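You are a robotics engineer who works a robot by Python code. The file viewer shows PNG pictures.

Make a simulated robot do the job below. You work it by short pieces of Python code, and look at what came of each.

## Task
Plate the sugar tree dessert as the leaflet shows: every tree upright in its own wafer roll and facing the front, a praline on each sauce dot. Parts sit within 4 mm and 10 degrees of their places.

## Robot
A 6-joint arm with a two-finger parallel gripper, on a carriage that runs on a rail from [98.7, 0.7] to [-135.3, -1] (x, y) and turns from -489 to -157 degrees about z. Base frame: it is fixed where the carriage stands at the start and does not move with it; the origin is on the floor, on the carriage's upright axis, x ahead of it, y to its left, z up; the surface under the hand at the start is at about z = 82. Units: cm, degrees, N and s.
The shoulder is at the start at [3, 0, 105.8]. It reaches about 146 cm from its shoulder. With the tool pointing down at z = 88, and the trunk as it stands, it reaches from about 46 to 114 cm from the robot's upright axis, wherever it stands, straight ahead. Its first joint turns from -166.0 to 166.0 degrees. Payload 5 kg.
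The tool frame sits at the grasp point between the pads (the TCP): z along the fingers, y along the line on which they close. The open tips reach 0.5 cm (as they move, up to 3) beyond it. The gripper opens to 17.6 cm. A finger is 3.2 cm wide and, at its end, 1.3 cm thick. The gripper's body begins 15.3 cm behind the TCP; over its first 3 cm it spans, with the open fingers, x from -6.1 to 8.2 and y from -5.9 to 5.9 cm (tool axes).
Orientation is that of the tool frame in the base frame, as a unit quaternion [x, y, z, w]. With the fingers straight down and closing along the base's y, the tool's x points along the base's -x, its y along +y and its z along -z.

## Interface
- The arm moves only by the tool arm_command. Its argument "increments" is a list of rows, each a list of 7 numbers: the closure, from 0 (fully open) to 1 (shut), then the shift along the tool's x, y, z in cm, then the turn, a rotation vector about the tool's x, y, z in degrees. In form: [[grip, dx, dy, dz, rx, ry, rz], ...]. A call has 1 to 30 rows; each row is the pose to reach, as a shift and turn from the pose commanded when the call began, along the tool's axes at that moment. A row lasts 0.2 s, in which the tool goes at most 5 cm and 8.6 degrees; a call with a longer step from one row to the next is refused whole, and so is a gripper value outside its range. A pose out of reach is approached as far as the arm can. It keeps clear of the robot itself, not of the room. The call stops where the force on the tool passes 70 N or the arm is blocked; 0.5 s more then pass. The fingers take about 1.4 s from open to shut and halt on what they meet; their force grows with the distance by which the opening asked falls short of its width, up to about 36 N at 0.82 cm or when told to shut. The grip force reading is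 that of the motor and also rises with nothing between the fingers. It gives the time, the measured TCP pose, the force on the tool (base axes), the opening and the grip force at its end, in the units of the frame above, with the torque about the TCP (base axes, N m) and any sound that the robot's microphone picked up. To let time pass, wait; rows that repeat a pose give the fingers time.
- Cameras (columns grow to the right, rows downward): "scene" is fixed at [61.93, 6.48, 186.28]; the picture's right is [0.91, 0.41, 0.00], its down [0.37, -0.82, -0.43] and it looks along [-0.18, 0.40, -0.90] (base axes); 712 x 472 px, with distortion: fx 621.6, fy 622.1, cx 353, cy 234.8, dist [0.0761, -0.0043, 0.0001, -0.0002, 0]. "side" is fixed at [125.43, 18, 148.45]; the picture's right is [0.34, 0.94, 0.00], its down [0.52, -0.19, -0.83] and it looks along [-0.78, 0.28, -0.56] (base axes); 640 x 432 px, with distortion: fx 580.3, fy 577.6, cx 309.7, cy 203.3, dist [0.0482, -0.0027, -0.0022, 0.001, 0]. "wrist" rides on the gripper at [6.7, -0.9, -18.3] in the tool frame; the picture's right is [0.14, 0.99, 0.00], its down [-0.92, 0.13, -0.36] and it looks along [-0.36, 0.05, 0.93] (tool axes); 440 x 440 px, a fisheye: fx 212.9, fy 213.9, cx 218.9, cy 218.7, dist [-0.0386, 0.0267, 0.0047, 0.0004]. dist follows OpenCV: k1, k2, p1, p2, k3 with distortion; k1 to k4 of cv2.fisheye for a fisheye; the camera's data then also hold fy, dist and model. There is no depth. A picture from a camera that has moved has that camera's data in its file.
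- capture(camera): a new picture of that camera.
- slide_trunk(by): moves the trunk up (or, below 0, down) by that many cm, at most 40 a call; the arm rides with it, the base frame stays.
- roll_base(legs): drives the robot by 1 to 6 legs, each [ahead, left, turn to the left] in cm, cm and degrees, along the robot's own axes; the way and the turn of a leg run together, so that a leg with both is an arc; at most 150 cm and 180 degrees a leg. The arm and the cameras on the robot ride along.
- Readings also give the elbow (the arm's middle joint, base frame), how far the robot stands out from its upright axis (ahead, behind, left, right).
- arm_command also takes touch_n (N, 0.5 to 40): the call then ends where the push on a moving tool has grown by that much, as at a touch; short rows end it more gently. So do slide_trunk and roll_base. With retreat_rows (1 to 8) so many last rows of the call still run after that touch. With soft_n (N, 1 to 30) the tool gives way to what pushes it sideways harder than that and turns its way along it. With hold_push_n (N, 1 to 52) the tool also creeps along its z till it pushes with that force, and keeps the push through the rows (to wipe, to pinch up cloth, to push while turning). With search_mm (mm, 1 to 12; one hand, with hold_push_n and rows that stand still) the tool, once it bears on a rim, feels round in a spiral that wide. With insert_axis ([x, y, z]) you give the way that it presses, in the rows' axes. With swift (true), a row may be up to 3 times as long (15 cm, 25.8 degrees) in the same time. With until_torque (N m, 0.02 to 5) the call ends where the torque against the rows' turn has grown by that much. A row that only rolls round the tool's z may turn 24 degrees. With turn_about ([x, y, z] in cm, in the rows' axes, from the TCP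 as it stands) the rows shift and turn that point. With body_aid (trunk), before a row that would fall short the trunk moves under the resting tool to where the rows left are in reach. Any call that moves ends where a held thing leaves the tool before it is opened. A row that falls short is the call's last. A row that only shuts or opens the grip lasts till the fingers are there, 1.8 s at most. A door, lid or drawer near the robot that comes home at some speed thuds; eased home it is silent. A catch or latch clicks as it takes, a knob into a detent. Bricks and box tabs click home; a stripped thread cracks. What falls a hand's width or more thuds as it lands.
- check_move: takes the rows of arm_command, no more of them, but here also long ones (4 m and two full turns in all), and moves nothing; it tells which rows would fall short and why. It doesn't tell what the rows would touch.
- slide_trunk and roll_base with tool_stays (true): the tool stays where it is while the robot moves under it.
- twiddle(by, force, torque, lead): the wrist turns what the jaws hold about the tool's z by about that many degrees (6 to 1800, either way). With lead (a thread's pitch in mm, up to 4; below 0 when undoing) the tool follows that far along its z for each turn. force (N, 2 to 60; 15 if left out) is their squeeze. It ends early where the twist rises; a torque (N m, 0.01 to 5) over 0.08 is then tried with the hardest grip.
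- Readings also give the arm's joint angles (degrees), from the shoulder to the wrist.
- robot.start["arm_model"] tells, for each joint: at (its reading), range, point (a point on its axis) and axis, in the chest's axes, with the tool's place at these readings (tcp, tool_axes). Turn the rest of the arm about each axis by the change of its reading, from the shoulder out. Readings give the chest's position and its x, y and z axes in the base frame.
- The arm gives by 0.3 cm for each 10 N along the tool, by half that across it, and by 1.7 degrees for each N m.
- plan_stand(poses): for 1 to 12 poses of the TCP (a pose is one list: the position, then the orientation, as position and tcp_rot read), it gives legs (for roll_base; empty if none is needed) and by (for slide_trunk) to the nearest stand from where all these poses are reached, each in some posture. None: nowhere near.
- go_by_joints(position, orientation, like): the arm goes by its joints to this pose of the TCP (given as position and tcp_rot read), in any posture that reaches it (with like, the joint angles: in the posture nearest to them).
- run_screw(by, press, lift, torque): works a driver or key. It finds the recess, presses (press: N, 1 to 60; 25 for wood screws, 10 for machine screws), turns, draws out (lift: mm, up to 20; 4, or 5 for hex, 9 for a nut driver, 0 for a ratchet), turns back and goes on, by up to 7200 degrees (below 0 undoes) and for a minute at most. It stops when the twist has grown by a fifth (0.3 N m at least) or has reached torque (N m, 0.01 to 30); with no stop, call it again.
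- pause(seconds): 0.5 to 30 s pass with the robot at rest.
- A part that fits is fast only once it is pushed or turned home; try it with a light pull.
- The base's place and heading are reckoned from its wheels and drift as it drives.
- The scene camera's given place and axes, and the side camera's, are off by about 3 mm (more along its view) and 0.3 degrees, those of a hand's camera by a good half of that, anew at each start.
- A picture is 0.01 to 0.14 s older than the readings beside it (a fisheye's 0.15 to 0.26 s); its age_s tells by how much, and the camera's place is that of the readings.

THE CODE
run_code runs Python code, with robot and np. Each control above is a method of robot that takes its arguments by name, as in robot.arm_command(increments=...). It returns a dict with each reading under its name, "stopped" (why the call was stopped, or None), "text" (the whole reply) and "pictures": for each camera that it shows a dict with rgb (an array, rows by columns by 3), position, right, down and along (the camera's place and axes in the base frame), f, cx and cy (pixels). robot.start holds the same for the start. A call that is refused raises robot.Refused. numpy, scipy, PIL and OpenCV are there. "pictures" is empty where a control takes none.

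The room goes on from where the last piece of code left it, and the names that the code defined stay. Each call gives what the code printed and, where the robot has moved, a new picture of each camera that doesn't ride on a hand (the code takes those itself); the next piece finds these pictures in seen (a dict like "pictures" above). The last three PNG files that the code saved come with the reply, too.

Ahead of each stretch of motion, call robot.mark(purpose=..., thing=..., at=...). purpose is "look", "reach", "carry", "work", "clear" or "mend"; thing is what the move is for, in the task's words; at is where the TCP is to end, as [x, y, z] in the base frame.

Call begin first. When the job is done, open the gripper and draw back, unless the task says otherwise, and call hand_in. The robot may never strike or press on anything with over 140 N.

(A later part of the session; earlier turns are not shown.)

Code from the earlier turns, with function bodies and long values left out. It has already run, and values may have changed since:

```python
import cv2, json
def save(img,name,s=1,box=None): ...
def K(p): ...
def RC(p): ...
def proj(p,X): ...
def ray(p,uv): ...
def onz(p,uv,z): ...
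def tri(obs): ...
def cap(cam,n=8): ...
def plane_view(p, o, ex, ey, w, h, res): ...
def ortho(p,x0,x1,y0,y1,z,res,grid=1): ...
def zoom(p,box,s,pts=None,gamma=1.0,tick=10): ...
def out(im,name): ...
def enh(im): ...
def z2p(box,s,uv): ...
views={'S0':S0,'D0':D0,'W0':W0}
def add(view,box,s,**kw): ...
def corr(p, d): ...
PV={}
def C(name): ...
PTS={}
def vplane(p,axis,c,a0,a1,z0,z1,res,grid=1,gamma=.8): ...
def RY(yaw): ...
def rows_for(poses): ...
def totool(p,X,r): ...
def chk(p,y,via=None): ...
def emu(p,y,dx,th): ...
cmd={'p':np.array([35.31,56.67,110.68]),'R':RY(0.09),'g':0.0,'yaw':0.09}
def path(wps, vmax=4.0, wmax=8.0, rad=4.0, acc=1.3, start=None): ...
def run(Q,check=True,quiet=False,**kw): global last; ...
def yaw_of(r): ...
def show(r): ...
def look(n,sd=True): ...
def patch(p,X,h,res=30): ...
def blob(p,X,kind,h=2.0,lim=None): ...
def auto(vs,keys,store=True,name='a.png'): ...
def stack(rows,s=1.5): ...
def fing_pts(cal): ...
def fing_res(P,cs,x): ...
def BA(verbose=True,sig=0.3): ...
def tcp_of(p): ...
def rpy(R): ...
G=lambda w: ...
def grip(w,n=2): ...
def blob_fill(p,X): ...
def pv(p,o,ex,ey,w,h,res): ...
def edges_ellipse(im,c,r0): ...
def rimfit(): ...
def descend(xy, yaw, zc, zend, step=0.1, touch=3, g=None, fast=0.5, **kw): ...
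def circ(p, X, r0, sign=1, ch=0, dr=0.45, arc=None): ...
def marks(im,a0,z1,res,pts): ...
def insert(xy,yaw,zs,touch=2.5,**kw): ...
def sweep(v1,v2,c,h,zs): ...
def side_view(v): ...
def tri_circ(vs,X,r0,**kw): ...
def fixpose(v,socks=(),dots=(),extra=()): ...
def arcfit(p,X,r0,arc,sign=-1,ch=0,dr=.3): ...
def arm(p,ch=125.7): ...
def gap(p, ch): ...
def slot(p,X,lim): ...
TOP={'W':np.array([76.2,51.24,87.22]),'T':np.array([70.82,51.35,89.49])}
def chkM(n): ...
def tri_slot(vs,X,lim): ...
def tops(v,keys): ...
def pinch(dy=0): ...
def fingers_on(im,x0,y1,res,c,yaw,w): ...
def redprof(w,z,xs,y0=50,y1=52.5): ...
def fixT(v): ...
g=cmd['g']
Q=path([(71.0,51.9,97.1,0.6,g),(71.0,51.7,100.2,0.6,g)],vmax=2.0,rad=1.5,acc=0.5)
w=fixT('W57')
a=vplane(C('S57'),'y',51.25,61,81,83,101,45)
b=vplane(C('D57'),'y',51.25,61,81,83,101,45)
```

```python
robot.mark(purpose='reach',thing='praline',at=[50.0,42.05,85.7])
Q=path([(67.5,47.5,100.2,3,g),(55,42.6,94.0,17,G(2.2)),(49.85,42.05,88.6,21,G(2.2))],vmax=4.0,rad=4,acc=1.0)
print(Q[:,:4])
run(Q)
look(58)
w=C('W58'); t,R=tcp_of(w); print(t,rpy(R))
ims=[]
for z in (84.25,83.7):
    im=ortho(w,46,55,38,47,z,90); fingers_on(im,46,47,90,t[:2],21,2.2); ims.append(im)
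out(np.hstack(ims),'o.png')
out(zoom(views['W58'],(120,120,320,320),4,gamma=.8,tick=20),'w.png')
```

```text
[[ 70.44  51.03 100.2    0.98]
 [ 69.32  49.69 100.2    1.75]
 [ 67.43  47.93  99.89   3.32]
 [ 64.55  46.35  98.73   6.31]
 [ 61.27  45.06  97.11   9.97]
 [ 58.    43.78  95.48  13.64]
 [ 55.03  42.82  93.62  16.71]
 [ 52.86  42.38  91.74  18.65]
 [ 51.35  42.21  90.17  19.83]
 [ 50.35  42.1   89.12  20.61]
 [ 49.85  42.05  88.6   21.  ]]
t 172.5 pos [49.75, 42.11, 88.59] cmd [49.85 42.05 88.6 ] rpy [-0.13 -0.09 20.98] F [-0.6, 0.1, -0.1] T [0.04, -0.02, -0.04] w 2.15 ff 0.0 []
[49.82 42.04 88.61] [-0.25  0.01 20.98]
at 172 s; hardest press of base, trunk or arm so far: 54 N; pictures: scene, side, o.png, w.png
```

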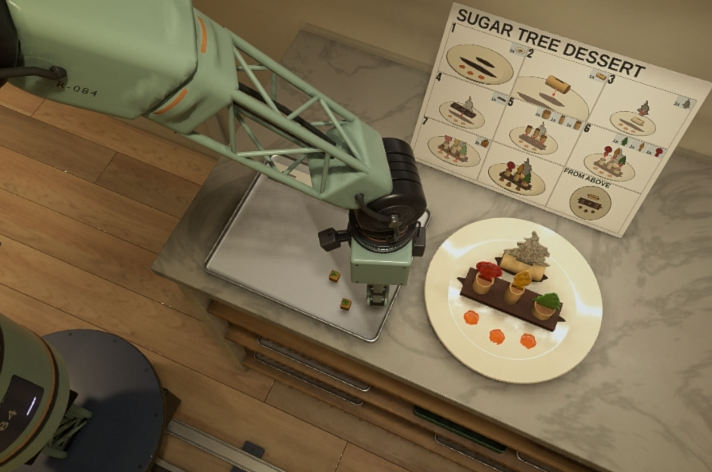

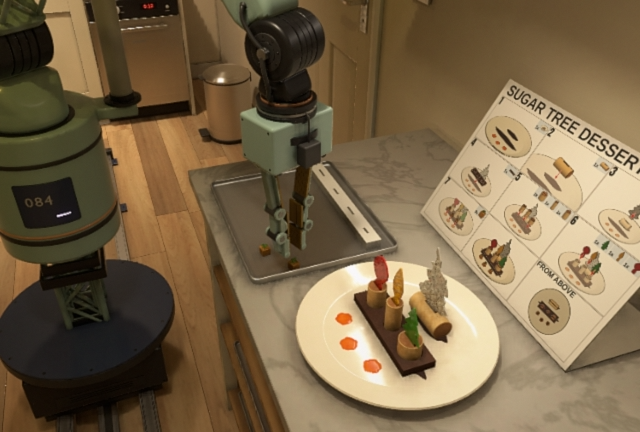

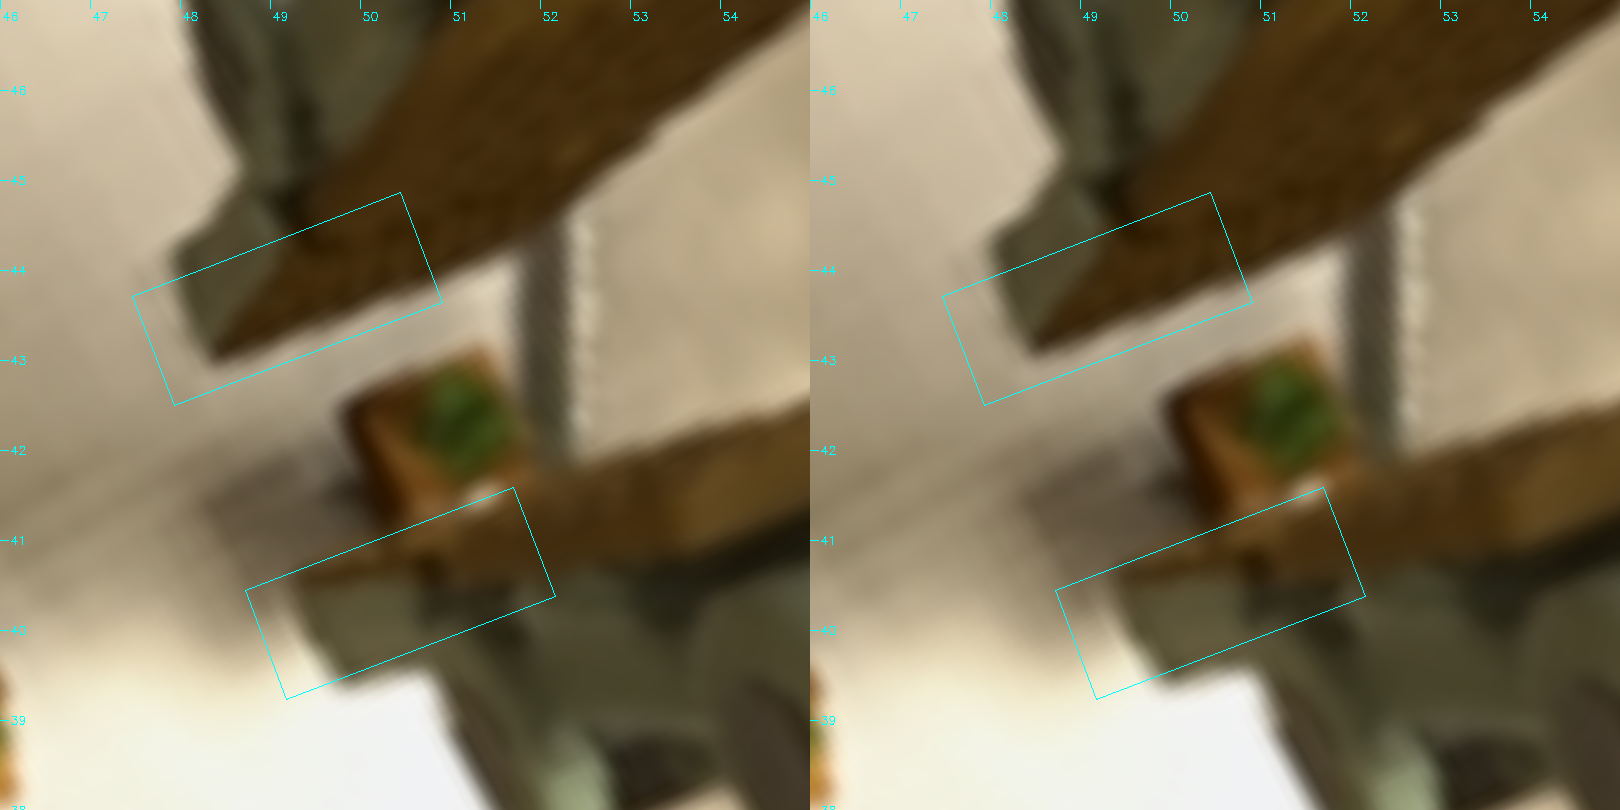

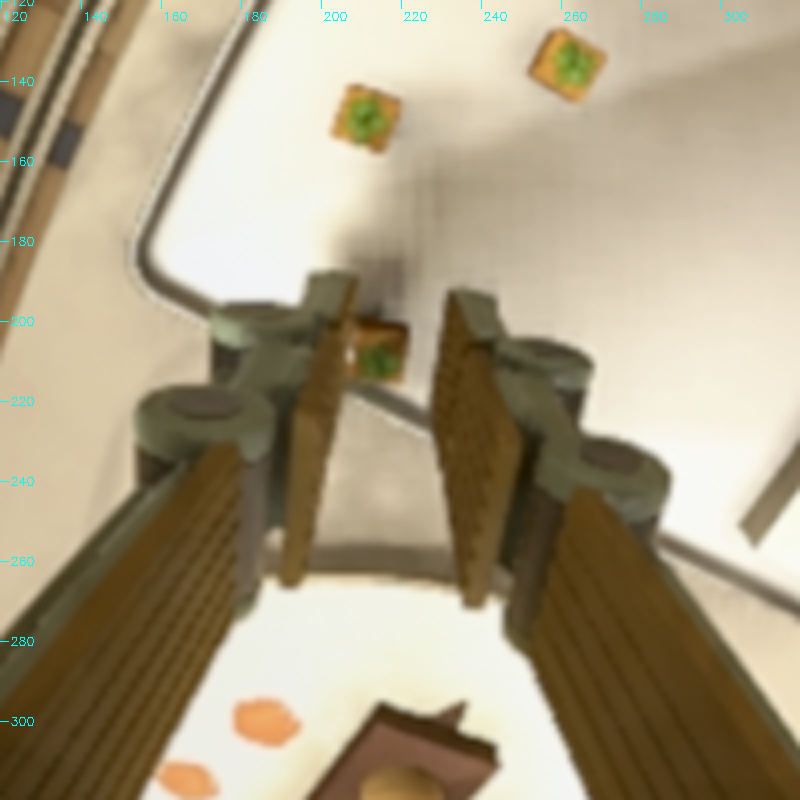

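```python
w=C('W58'); t,R=tcp_of(w)
def rview(p,c,yaw,z,half=3.5,res=110,gamma=.7):
    a=np.radians(yaw); u=np.array([np.cos(a),np.sin(a),0]); n=np.array([-u[1],u[0],0])
    o=np.r_[c[:2],z]-u*half+n*half
    im=plane_view(p,o,u,-n,2*half,2*half,res); im=(255*(im/255.)**gamma).astype(np.uint8).copy()
    for k in np.arange(-3,3.1,.5):
        q=int(round((half+k)*res)); L=10 if k%1==0 else 5
        cv2.line(im,(q,0),(q,L),(0,255,255),1); cv2.line(im,(0,q),(L,q),(0,255,255),1)
        if k%1==0: cv2.putText(im,'%g'%k,(q+2,22),0,0.4,(0,255,255),1); cv2.putText(im,'%g'%-k,(12,q+4),0,0.4,(0,255,255),1)
    return im
out(np.hstack([rview(w,t,21,84.25),rview(w,t,21,t[2]-2.35)]),'o.png')
out(np.hstack([ortho(w,39,48,36.5,45.5,84.25,90),ortho(C('S57'),46,55,38,47,84.25,90)]),'o2.png')
```

```text
at 172 s; hardest press of base, trunk or arm so far: 54 N; pictures: o.png, o2.png
```

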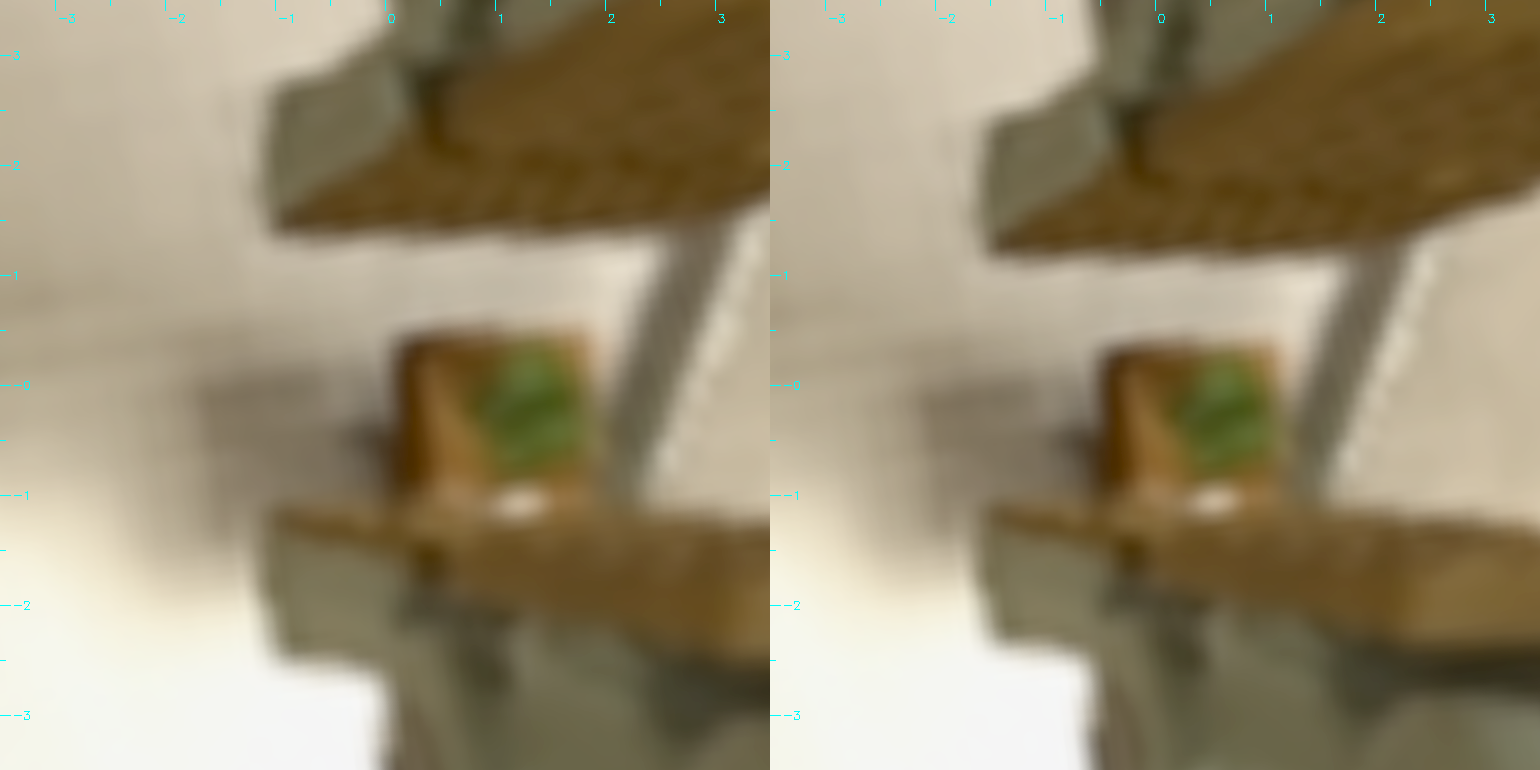

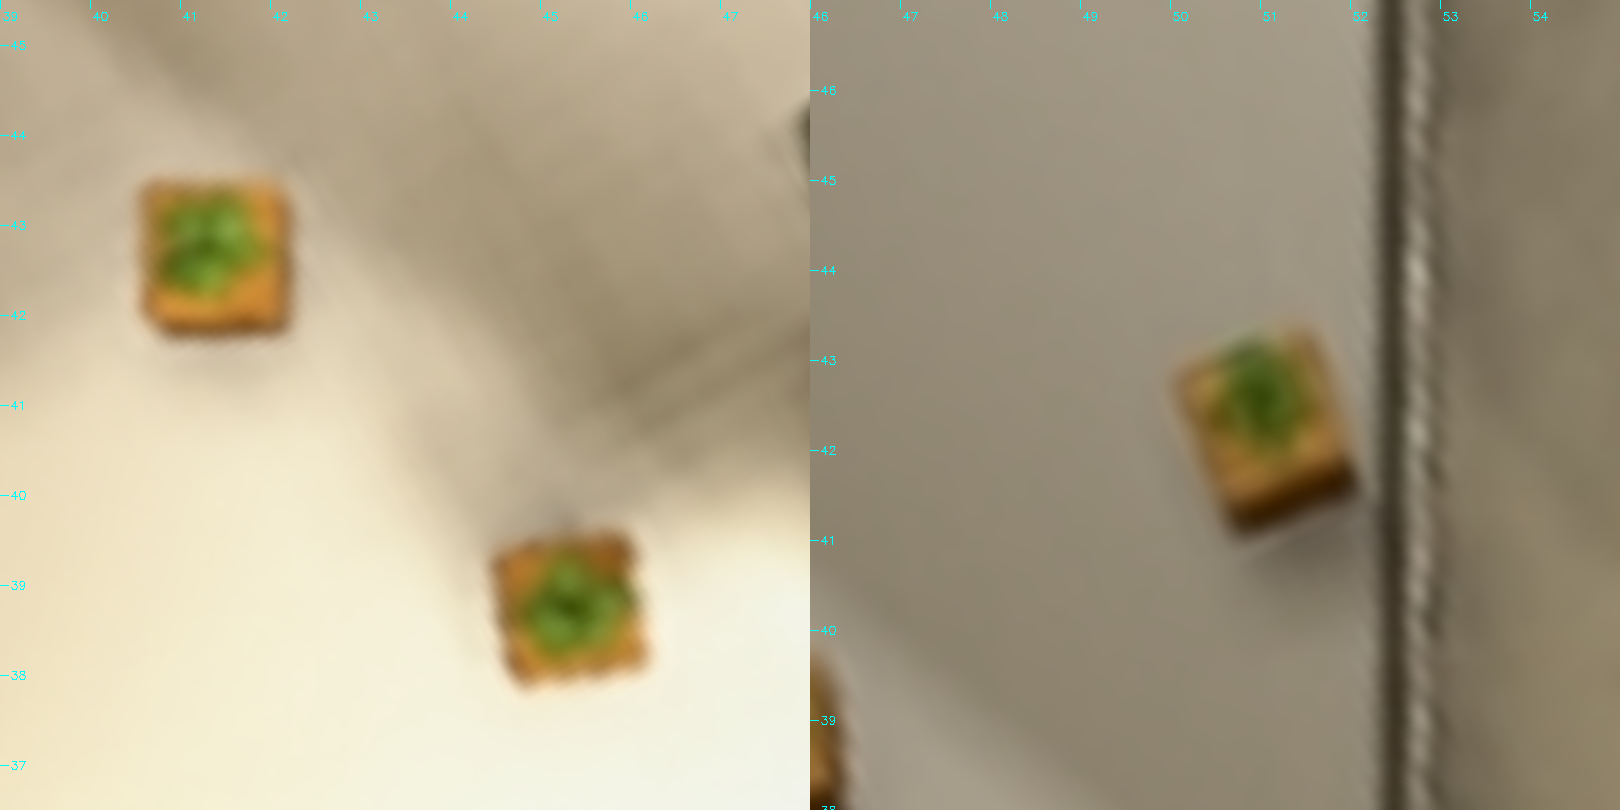

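```python
g=cmd['g']
run(np.array([[49.83,41.88,88.2,21.3,g],[49.81,41.76,87.6,21.5,g],[49.81,41.74,87.2,21.5,g]]))
look(59,sd=False)
w=C('W59'); t,R=tcp_of(w); print(t,rpy(R))
im=ortho(w,46,55,38,47,83.3,85); fingers_on(im,46,47,85,t[:2],21.5,2.2)
out(np.hstack([rview(w,t,21.5,84.25)[:765],im]),'o.png')
```

```text
t 173.3 pos [49.64, 41.81, 87.23] cmd [49.81 41.74 87.2 ] rpy [-0.11  0.02 21.56] F [-0.3, -0.4, -0.4] T [-0.01, 0.0, 0.02] w 2.15 ff 0.0 []
[49.77 41.72 87.04] [-0.3   0.09 21.56]
at 173 s; hardest press of base, trunk or arm so far: 54 N; pictures: scene, side, o.png
```

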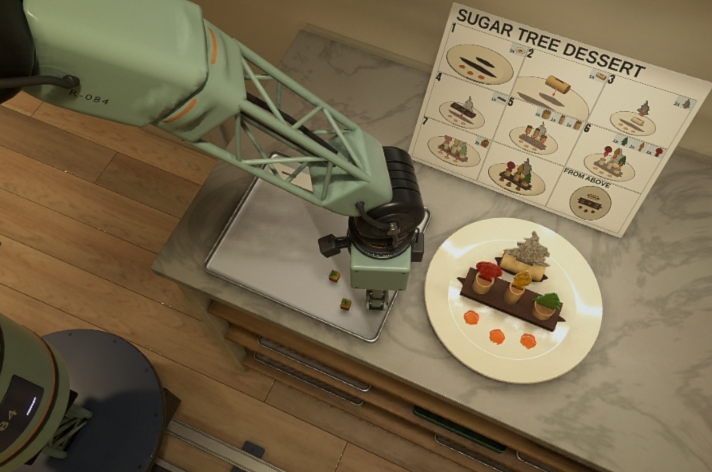

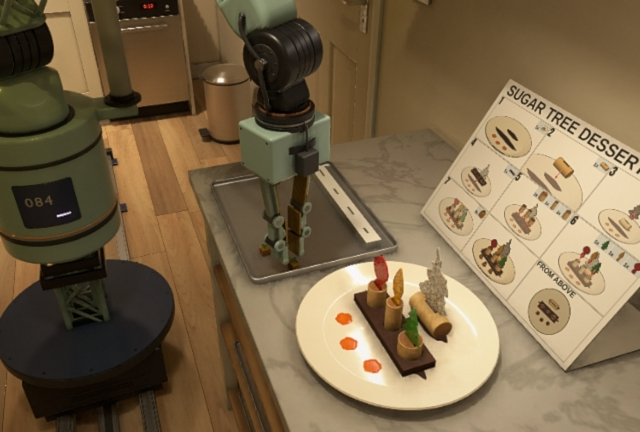

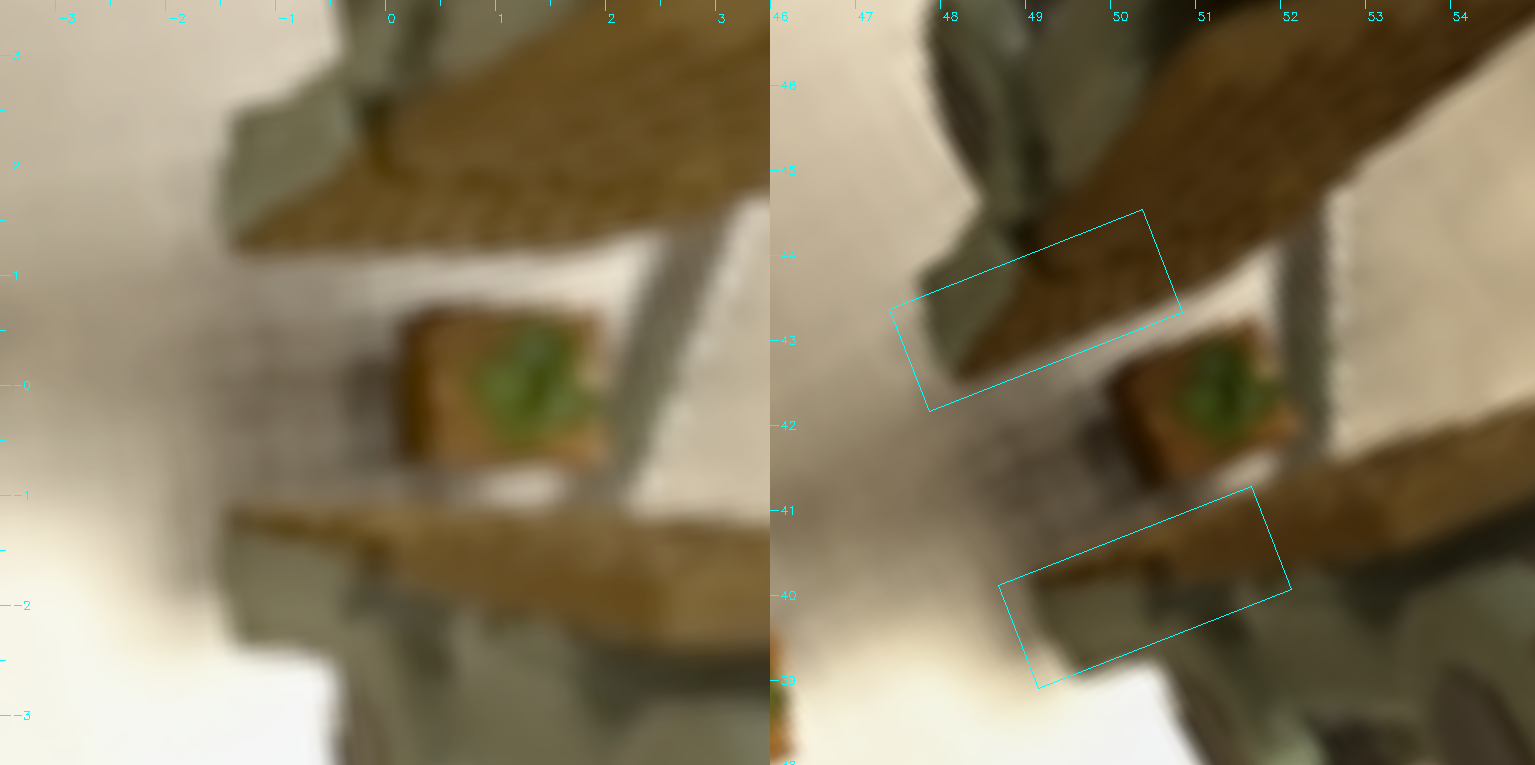

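```python
r=insert((49.81,41.74),21.5,[86.8,86.4,86.05,85.8,85.7],touch=3)
if not r['stopped']:
    grip(1.15,3)
look(60,sd=False)
w=C('W60'); t,R=tcp_of(w); print(t,rpy(R))
out(rview(w,t,21.5,84.25),'o.png')
```

```text
t 174.8 pos [49.82, 41.75, 85.8] cmd [49.81 41.74 85.7 ] rpy [-0.11  0.02 21.56] F [0.7, -0.4, 0.4] T [-0.05, 0.02, -0.02] w 2.15 ff 0.0 []
t 175.8 pos [49.83, 41.75, 85.77] cmd [49.81 41.74 85.7 ] rpy [-0.11  0.02 21.56] F [0.6, -0.2, -0.9] T [-0.02, 0.0, -0.01] w 1.62 ff 17.0 ['mean force: [0.16, 0.14, 0.05]']
[49.94 41.7  85.65] [-0.26  0.01 21.56]
at 176 s; hardest press of base, trunk or arm so far: 54 N; pictures: scene, side, o.png
```

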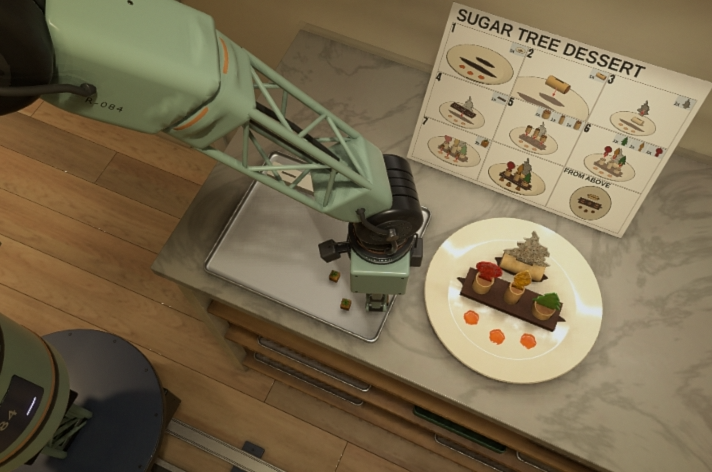

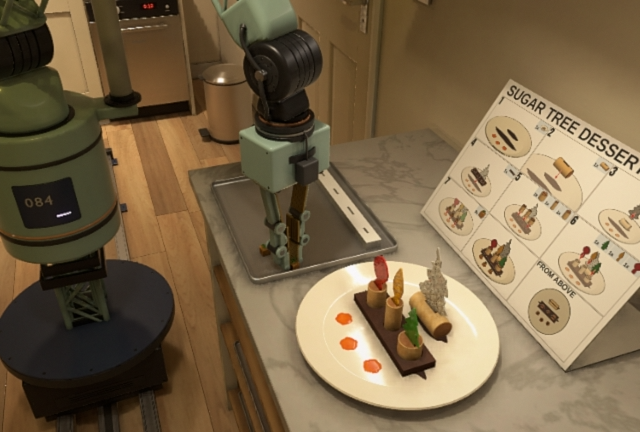

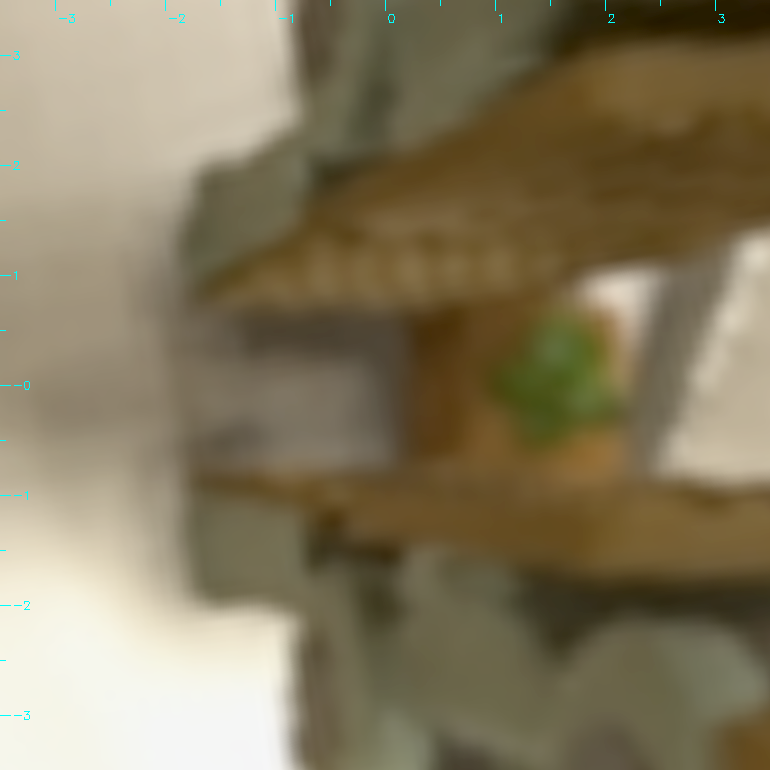

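```python
g=cmd['g']
robot.mark(purpose='carry',thing='praline',at=[69.6,44.18,86.5])
Q=path([(49.75,41.72,90.0,21.5,g),(60,43.0,91.5,10,g),(69.7,44.2,90.5,0.45,g),(69.7,44.2,87.6,0.45,g)],vmax=3.6,rad=2.5,acc=0.8)
print(Q[:,:4])
run(Q)
look(61)
w=C('W61'); t,R=tcp_of(w); print(t,rpy(R))
for k in ('dot1','dot3'): print(k,blob_fill(w,PTS[k]))
out(np.hstack([rview(w,t,0.45,t[2]-1.42),rview(w,t,0.45,83.58)]),'o.png')
out(zoom(views['W61'],(120,120,320,320),4,gamma=.8,tick=20),'w.png')
```

```text
[[49.8  41.74 86.4  21.5 ]
 [49.78 41.73 87.79 21.5 ]
 [50.5  41.81 89.67 20.67]
 [53.09 42.14 90.49 17.76]
 [56.5  42.56 90.99 13.93]
 [59.93 42.99 91.34 10.16]
 [63.37 43.42 91.15  6.68]
 [66.23 43.77 90.86  3.87]
 [68.5  44.05 90.49  1.64]
 [69.67 44.2  89.34  0.48]
 [69.7  44.2  88.18  0.45]
 [69.7  44.2  87.6   0.45]]
t 178.7 pos [69.81, 44.31, 87.73] cmd [69.7 44.2 87.6] rpy [ 0.11 -0.12  0.46] F [0.2, 0.1, 0.2] T [0.02, 0.0, 0.02] w 1.62 ff 16.6 []
[69.73 44.23 87.74] [-0.09 -0.21  0.48]
dot1 (array([66.07, 45.51, 83.58]), np.float64(4.456666666666667))
dot3 (array([76.07, 45.5 , 83.61]), np.float64(4.1066666666666665))
at 179 s; hardest press of base, trunk or arm so far: 54 N; pictures: scene, side, o.png, w.png
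```

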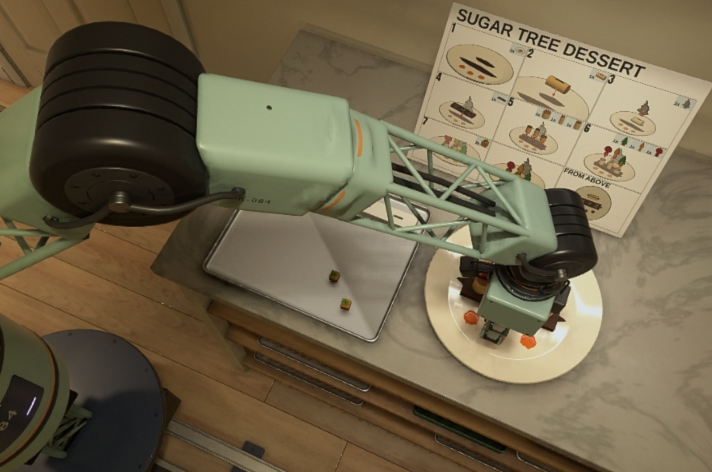

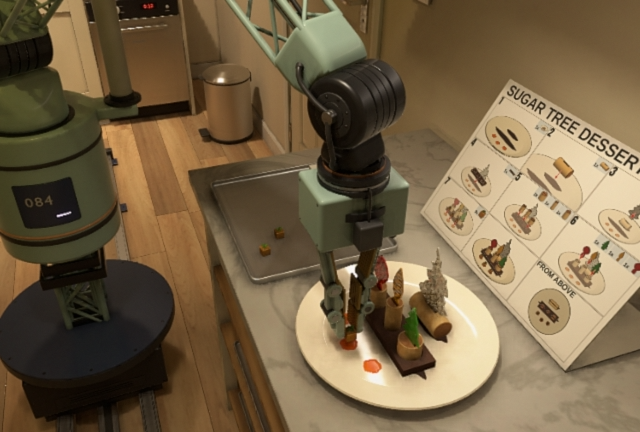

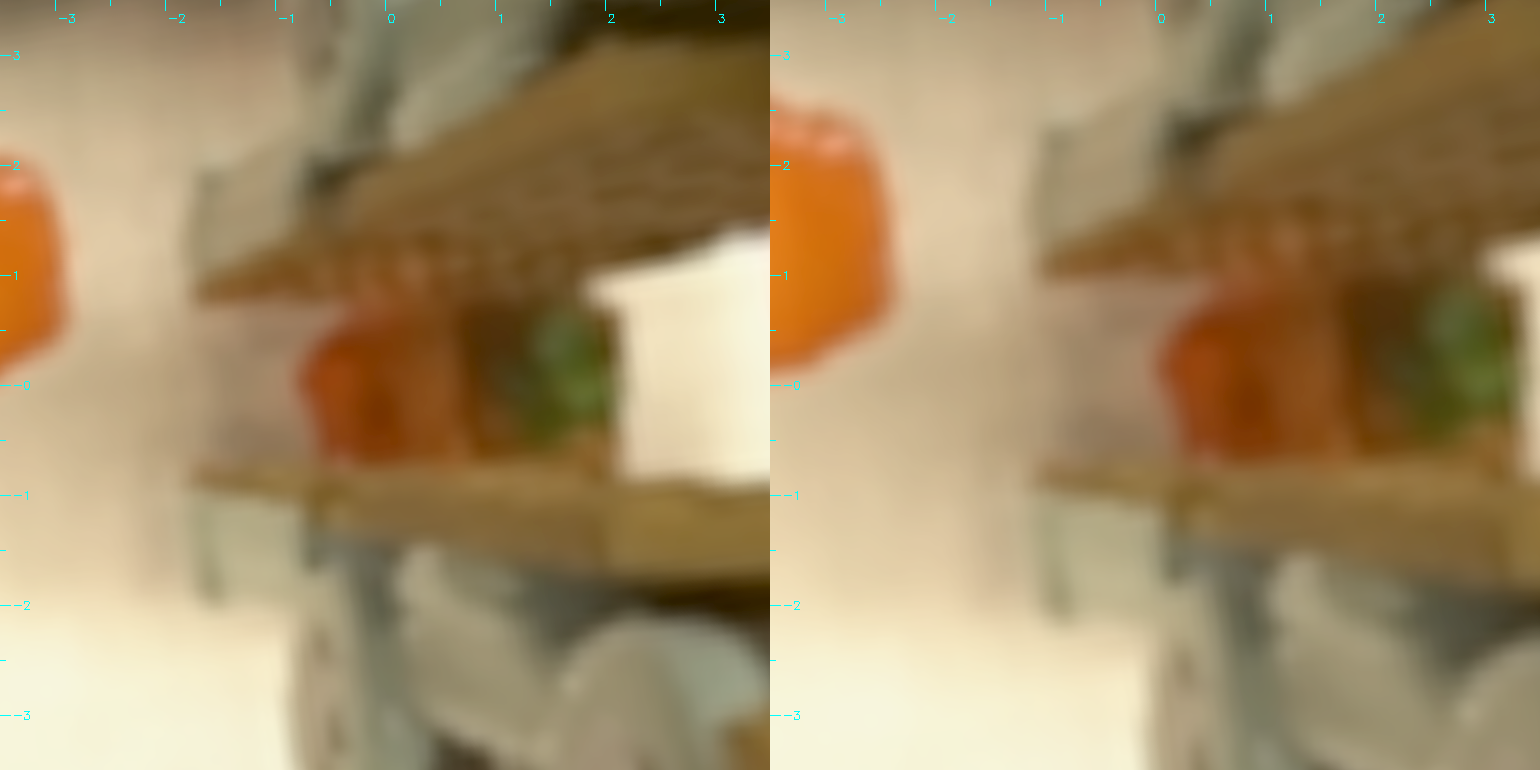

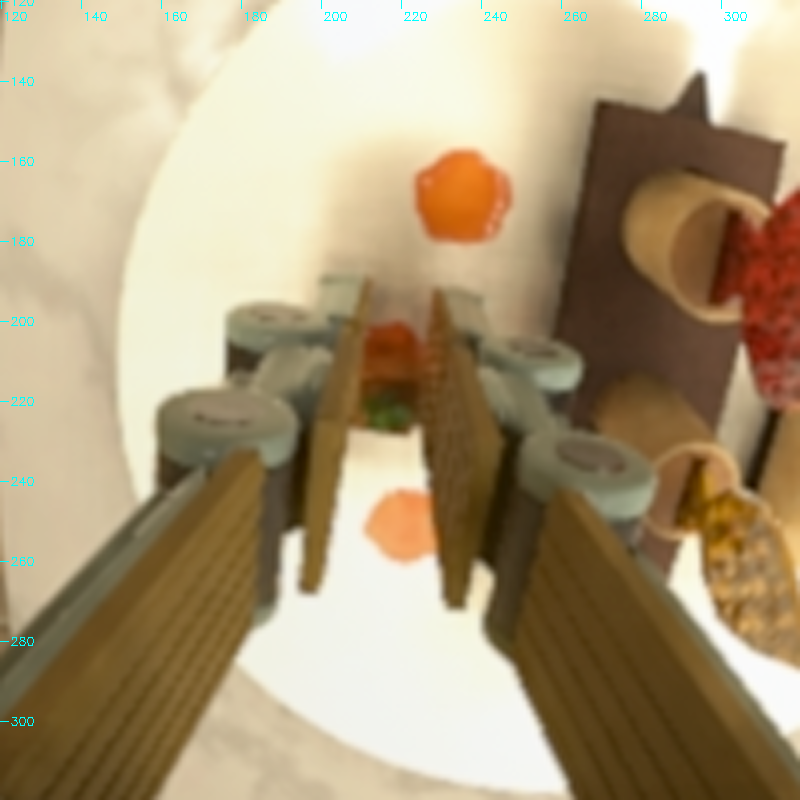

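```python
r=insert((69.66,44.16),0.45,[87.2,86.9,86.7,86.58,86.48,86.4,86.32,86.25,86.2],touch=2.5)
look(62)
w=C('W62'); t,R=tcp_of(w); print(t,rpy(R))
for k in ('dot1','dot3'): print(k,blob_fill(w,PTS[k]))
out(np.hstack([rview(w,t,0.45,85.05),rview(w,t,0.45,83.58)]),'o.png')
out(zoom(views['D62'],(320,310,390,380),10,gamma=.8,tick=10),'d.png')
```

```text
t 180.6 pos [69.6, 44.17, 86.35] cmd [69.66 44.16 86.2 ] rpy [ 0.11 -0.    0.46] F [-1.7, 0.5, 3.2] T [0.01, -0.04, -0.02] w 1.62 ff 17.1 []
[69.5  44.11 86.36] [-0.1  -0.12  0.4 ]
dot1 (array([65.9 , 45.51, 83.58]), np.float64(4.4366666666666665))
dot3 (array([75.92, 45.46, 83.61]), np.float64(4.082222222222223))
at 181 s; hardest press of base, trunk or arm so far: 54 N; pictures: scene, side, o.png, d.png
```

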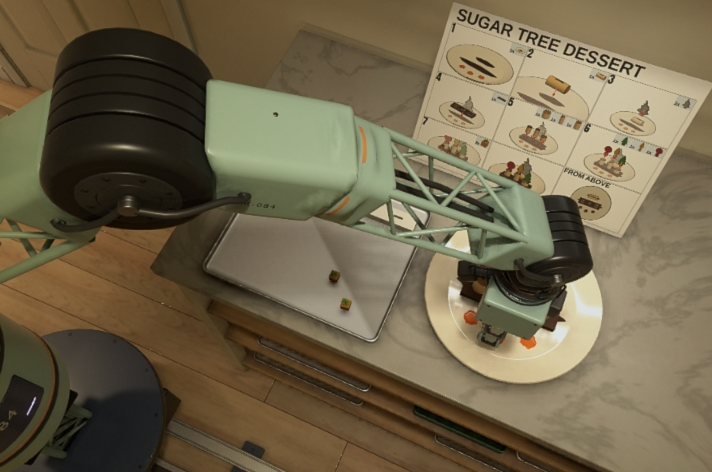

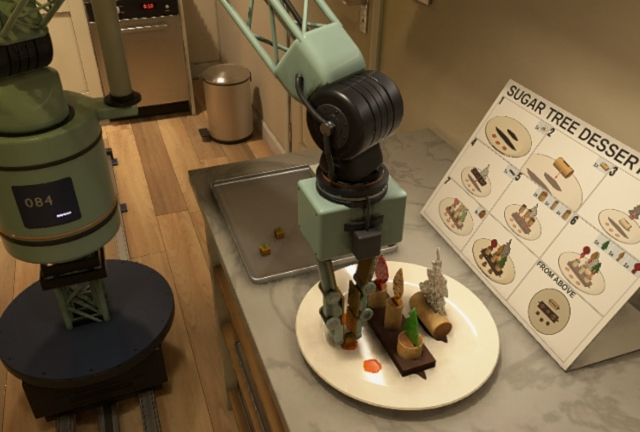

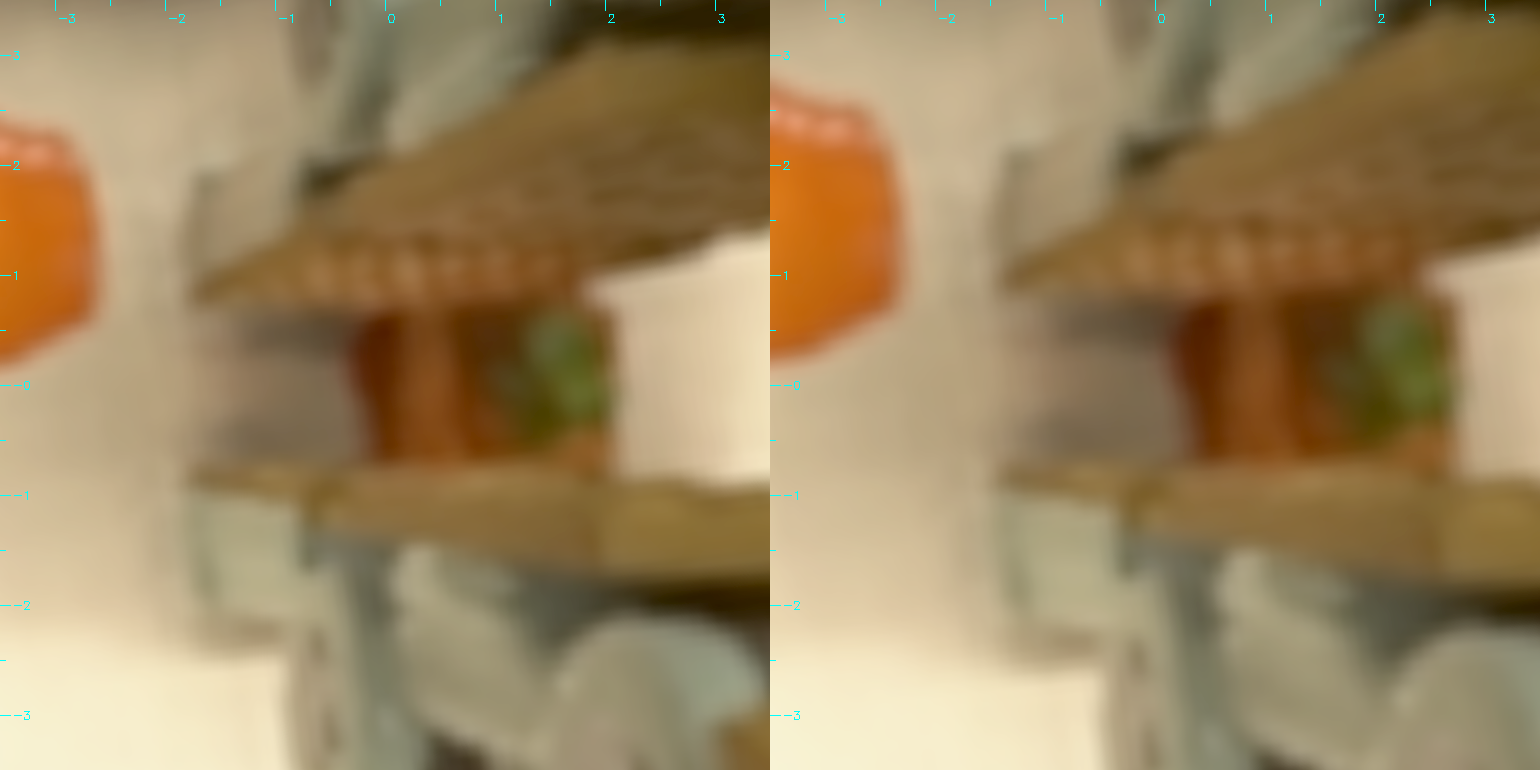

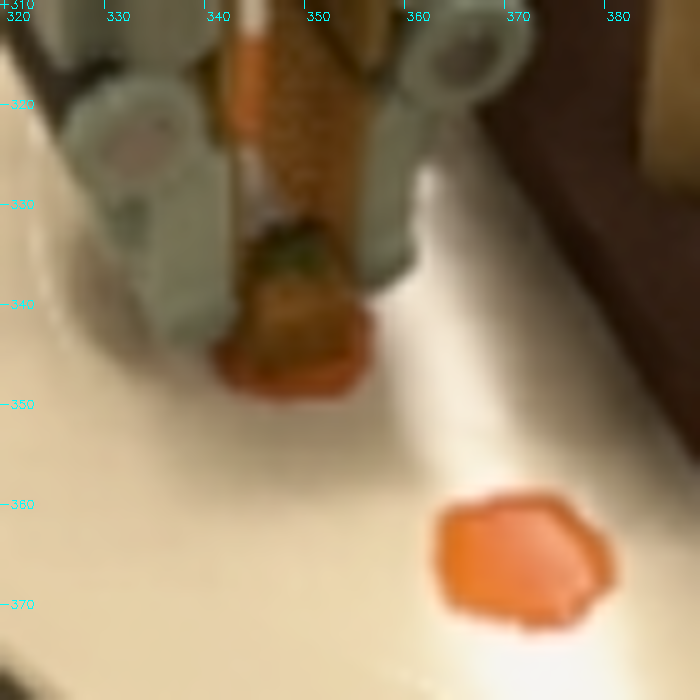

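```python
robot.mark(purpose='clear',thing='praline',at=[69.66,44.16,89.3])
g=G(2.7)
Q=np.array([[69.66,44.16,86.28,0.45,g],[69.66,44.16,86.3,0.45,g],[69.66,44.16,86.8,0.45,g],[69.66,44.14,87.9,0.45,g],[69.5,44.05,89.3,0.45,g]])
run(Q)
robot.mark(purpose='reach',thing='praline',at=[45.4,38.9,85.7])
Q=path([(64,41.5,92.0,18,G(2.8)),(47,39.0,92.0,92,G(2.8)),(45.4,38.85,88.2,99,G(2.8))],vmax=3.6,wmax=8.0,rad=3,acc=1.2)
print(Q[:,:4])
run(Q)
look(63)
w=C('W63'); t,R=tcp_of(w); print(t,rpy(R))
out(np.hstack([rview(w,t,99,84.25),ortho(C('S63'),67.5,74.5,40.7,47.7,85.05,110)]),'o.png')
out(zoom(views['W63'],(120,120,320,320),4,gamma=.8,tick=20),'w.png')
```

```text
t 182.5 pos [69.63, 43.99, 89.31] cmd [69.5  44.05 89.3 ] rpy [ 0.11 -0.23  0.46] F [1.0, 0.1, -0.9] T [0.03, 0.03, -0.04] w 2.72 ff 0.0 []
[[68.8  43.72 89.65  2.7 ]
 [67.39 43.07 90.34  7.2 ]
 [65.33 42.16 91.27 13.95]
 [63.31 41.52 91.81 21.45]
 [61.49 41.14 91.99 28.94]
 [59.76 40.88 92.   36.44]
 [58.04 40.62 92.   43.94]
 [56.32 40.37 92.   51.44]
 [54.6  40.12 92.   58.94]
 [52.87 39.86 92.   66.44]
 [51.15 39.61 92.   73.94]
 [49.43 39.36 91.98 81.44]
 [47.71 39.11 91.6  88.93]
 [46.42 38.95 90.51 94.56]
 [45.73 38.88 88.98 97.57]
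 [45.4  38.85 88.2  99.  ]]
t 186.2 pos [45.34, 38.77, 88.17] cmd [45.4  38.85 88.2 ] rpy [-0.32  0.03 99.24] F [0.3, 0.1, 0.8] T [0.0, -0.03, 0.01] w 2.72 ff 0.1 []
[45.45 39.07 88.07] [-0.44 -0.   99.07]
at 186 s; hardest press of base, trunk or arm so far: 54 N; pictures: scene, side, o.png, w.png
```

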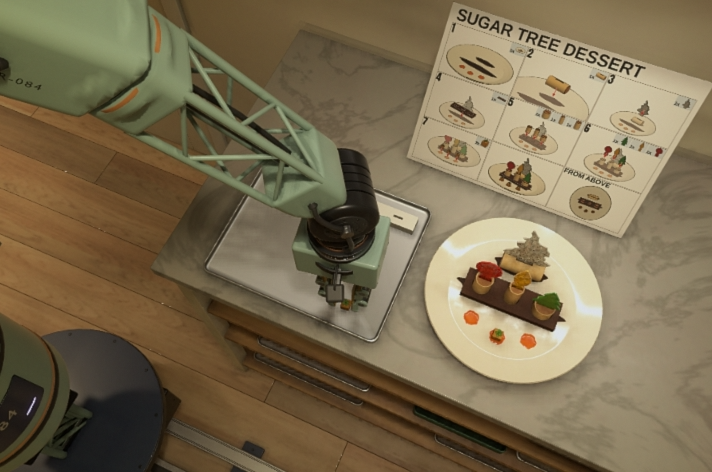

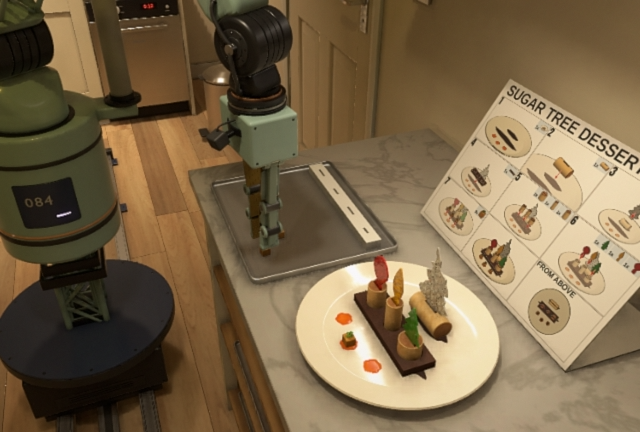

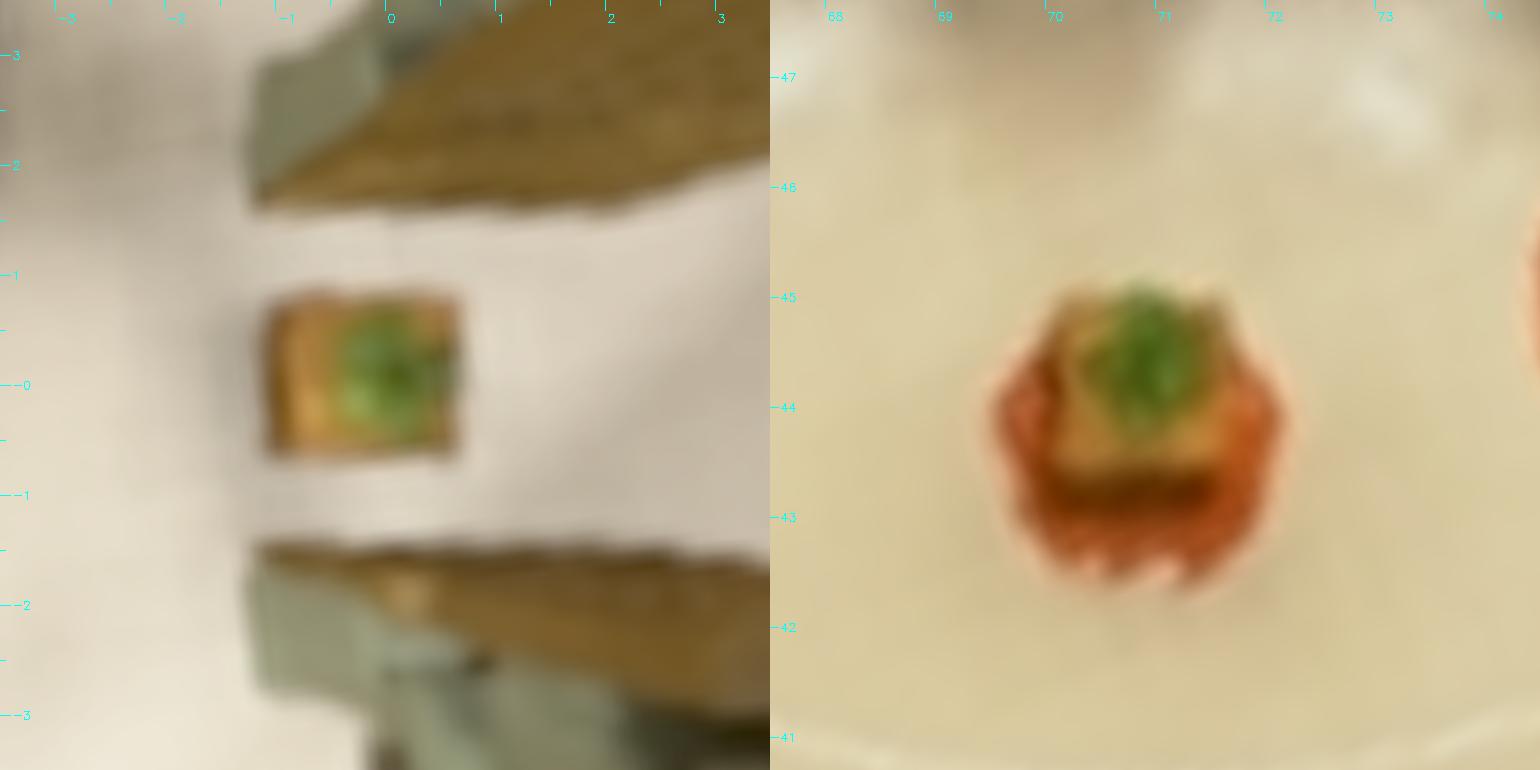

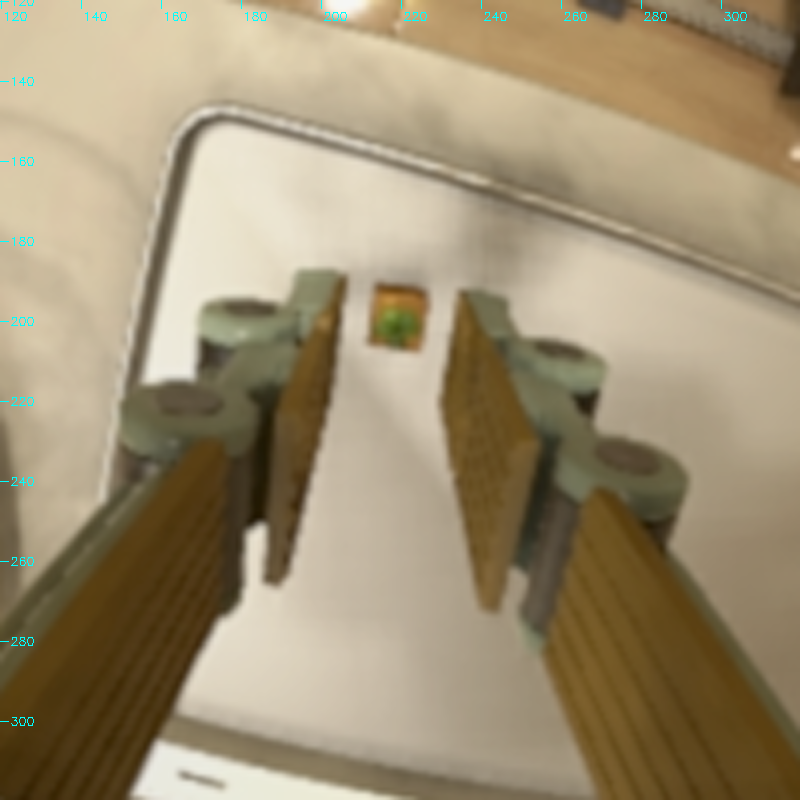

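```python
r=insert((45.38,38.8),99,[87.7,87.2,86.7,86.25,85.9,85.7],touch=3)
if not r['stopped']:
    grip(1.15,3)
look(64,sd=False)
w=C('W64'); t,R=tcp_of(w); print(t,rpy(R))
out(rview(w,t,99,t[2]-1.42),'o.png')
```

```text
t 187.8 pos [45.25, 38.78, 85.62] cmd [45.38 38.8  85.7 ] rpy [-0.24  0.1  99.08] F [-0.7, -0.6, -0.7] T [0.01, -0.02, -0.01] w 2.72 ff 0.1 []
t 189.0 pos [45.24, 38.77, 85.62] cmd [45.38 38.8  85.7 ] rpy [-0.16  0.01 99.08] F [0.2, 0.6, -0.2] T [0.0, 0.01, -0.02] w 1.59 ff 17.4 ['mean force: [-0.02, -0.33, -0.06]']
[45.4  38.84 85.64] [-0.38  0.14 99.14]
at 189 s; hardest press of base, trunk or arm so far: 54 N; pictures: scene, side, o.png
```

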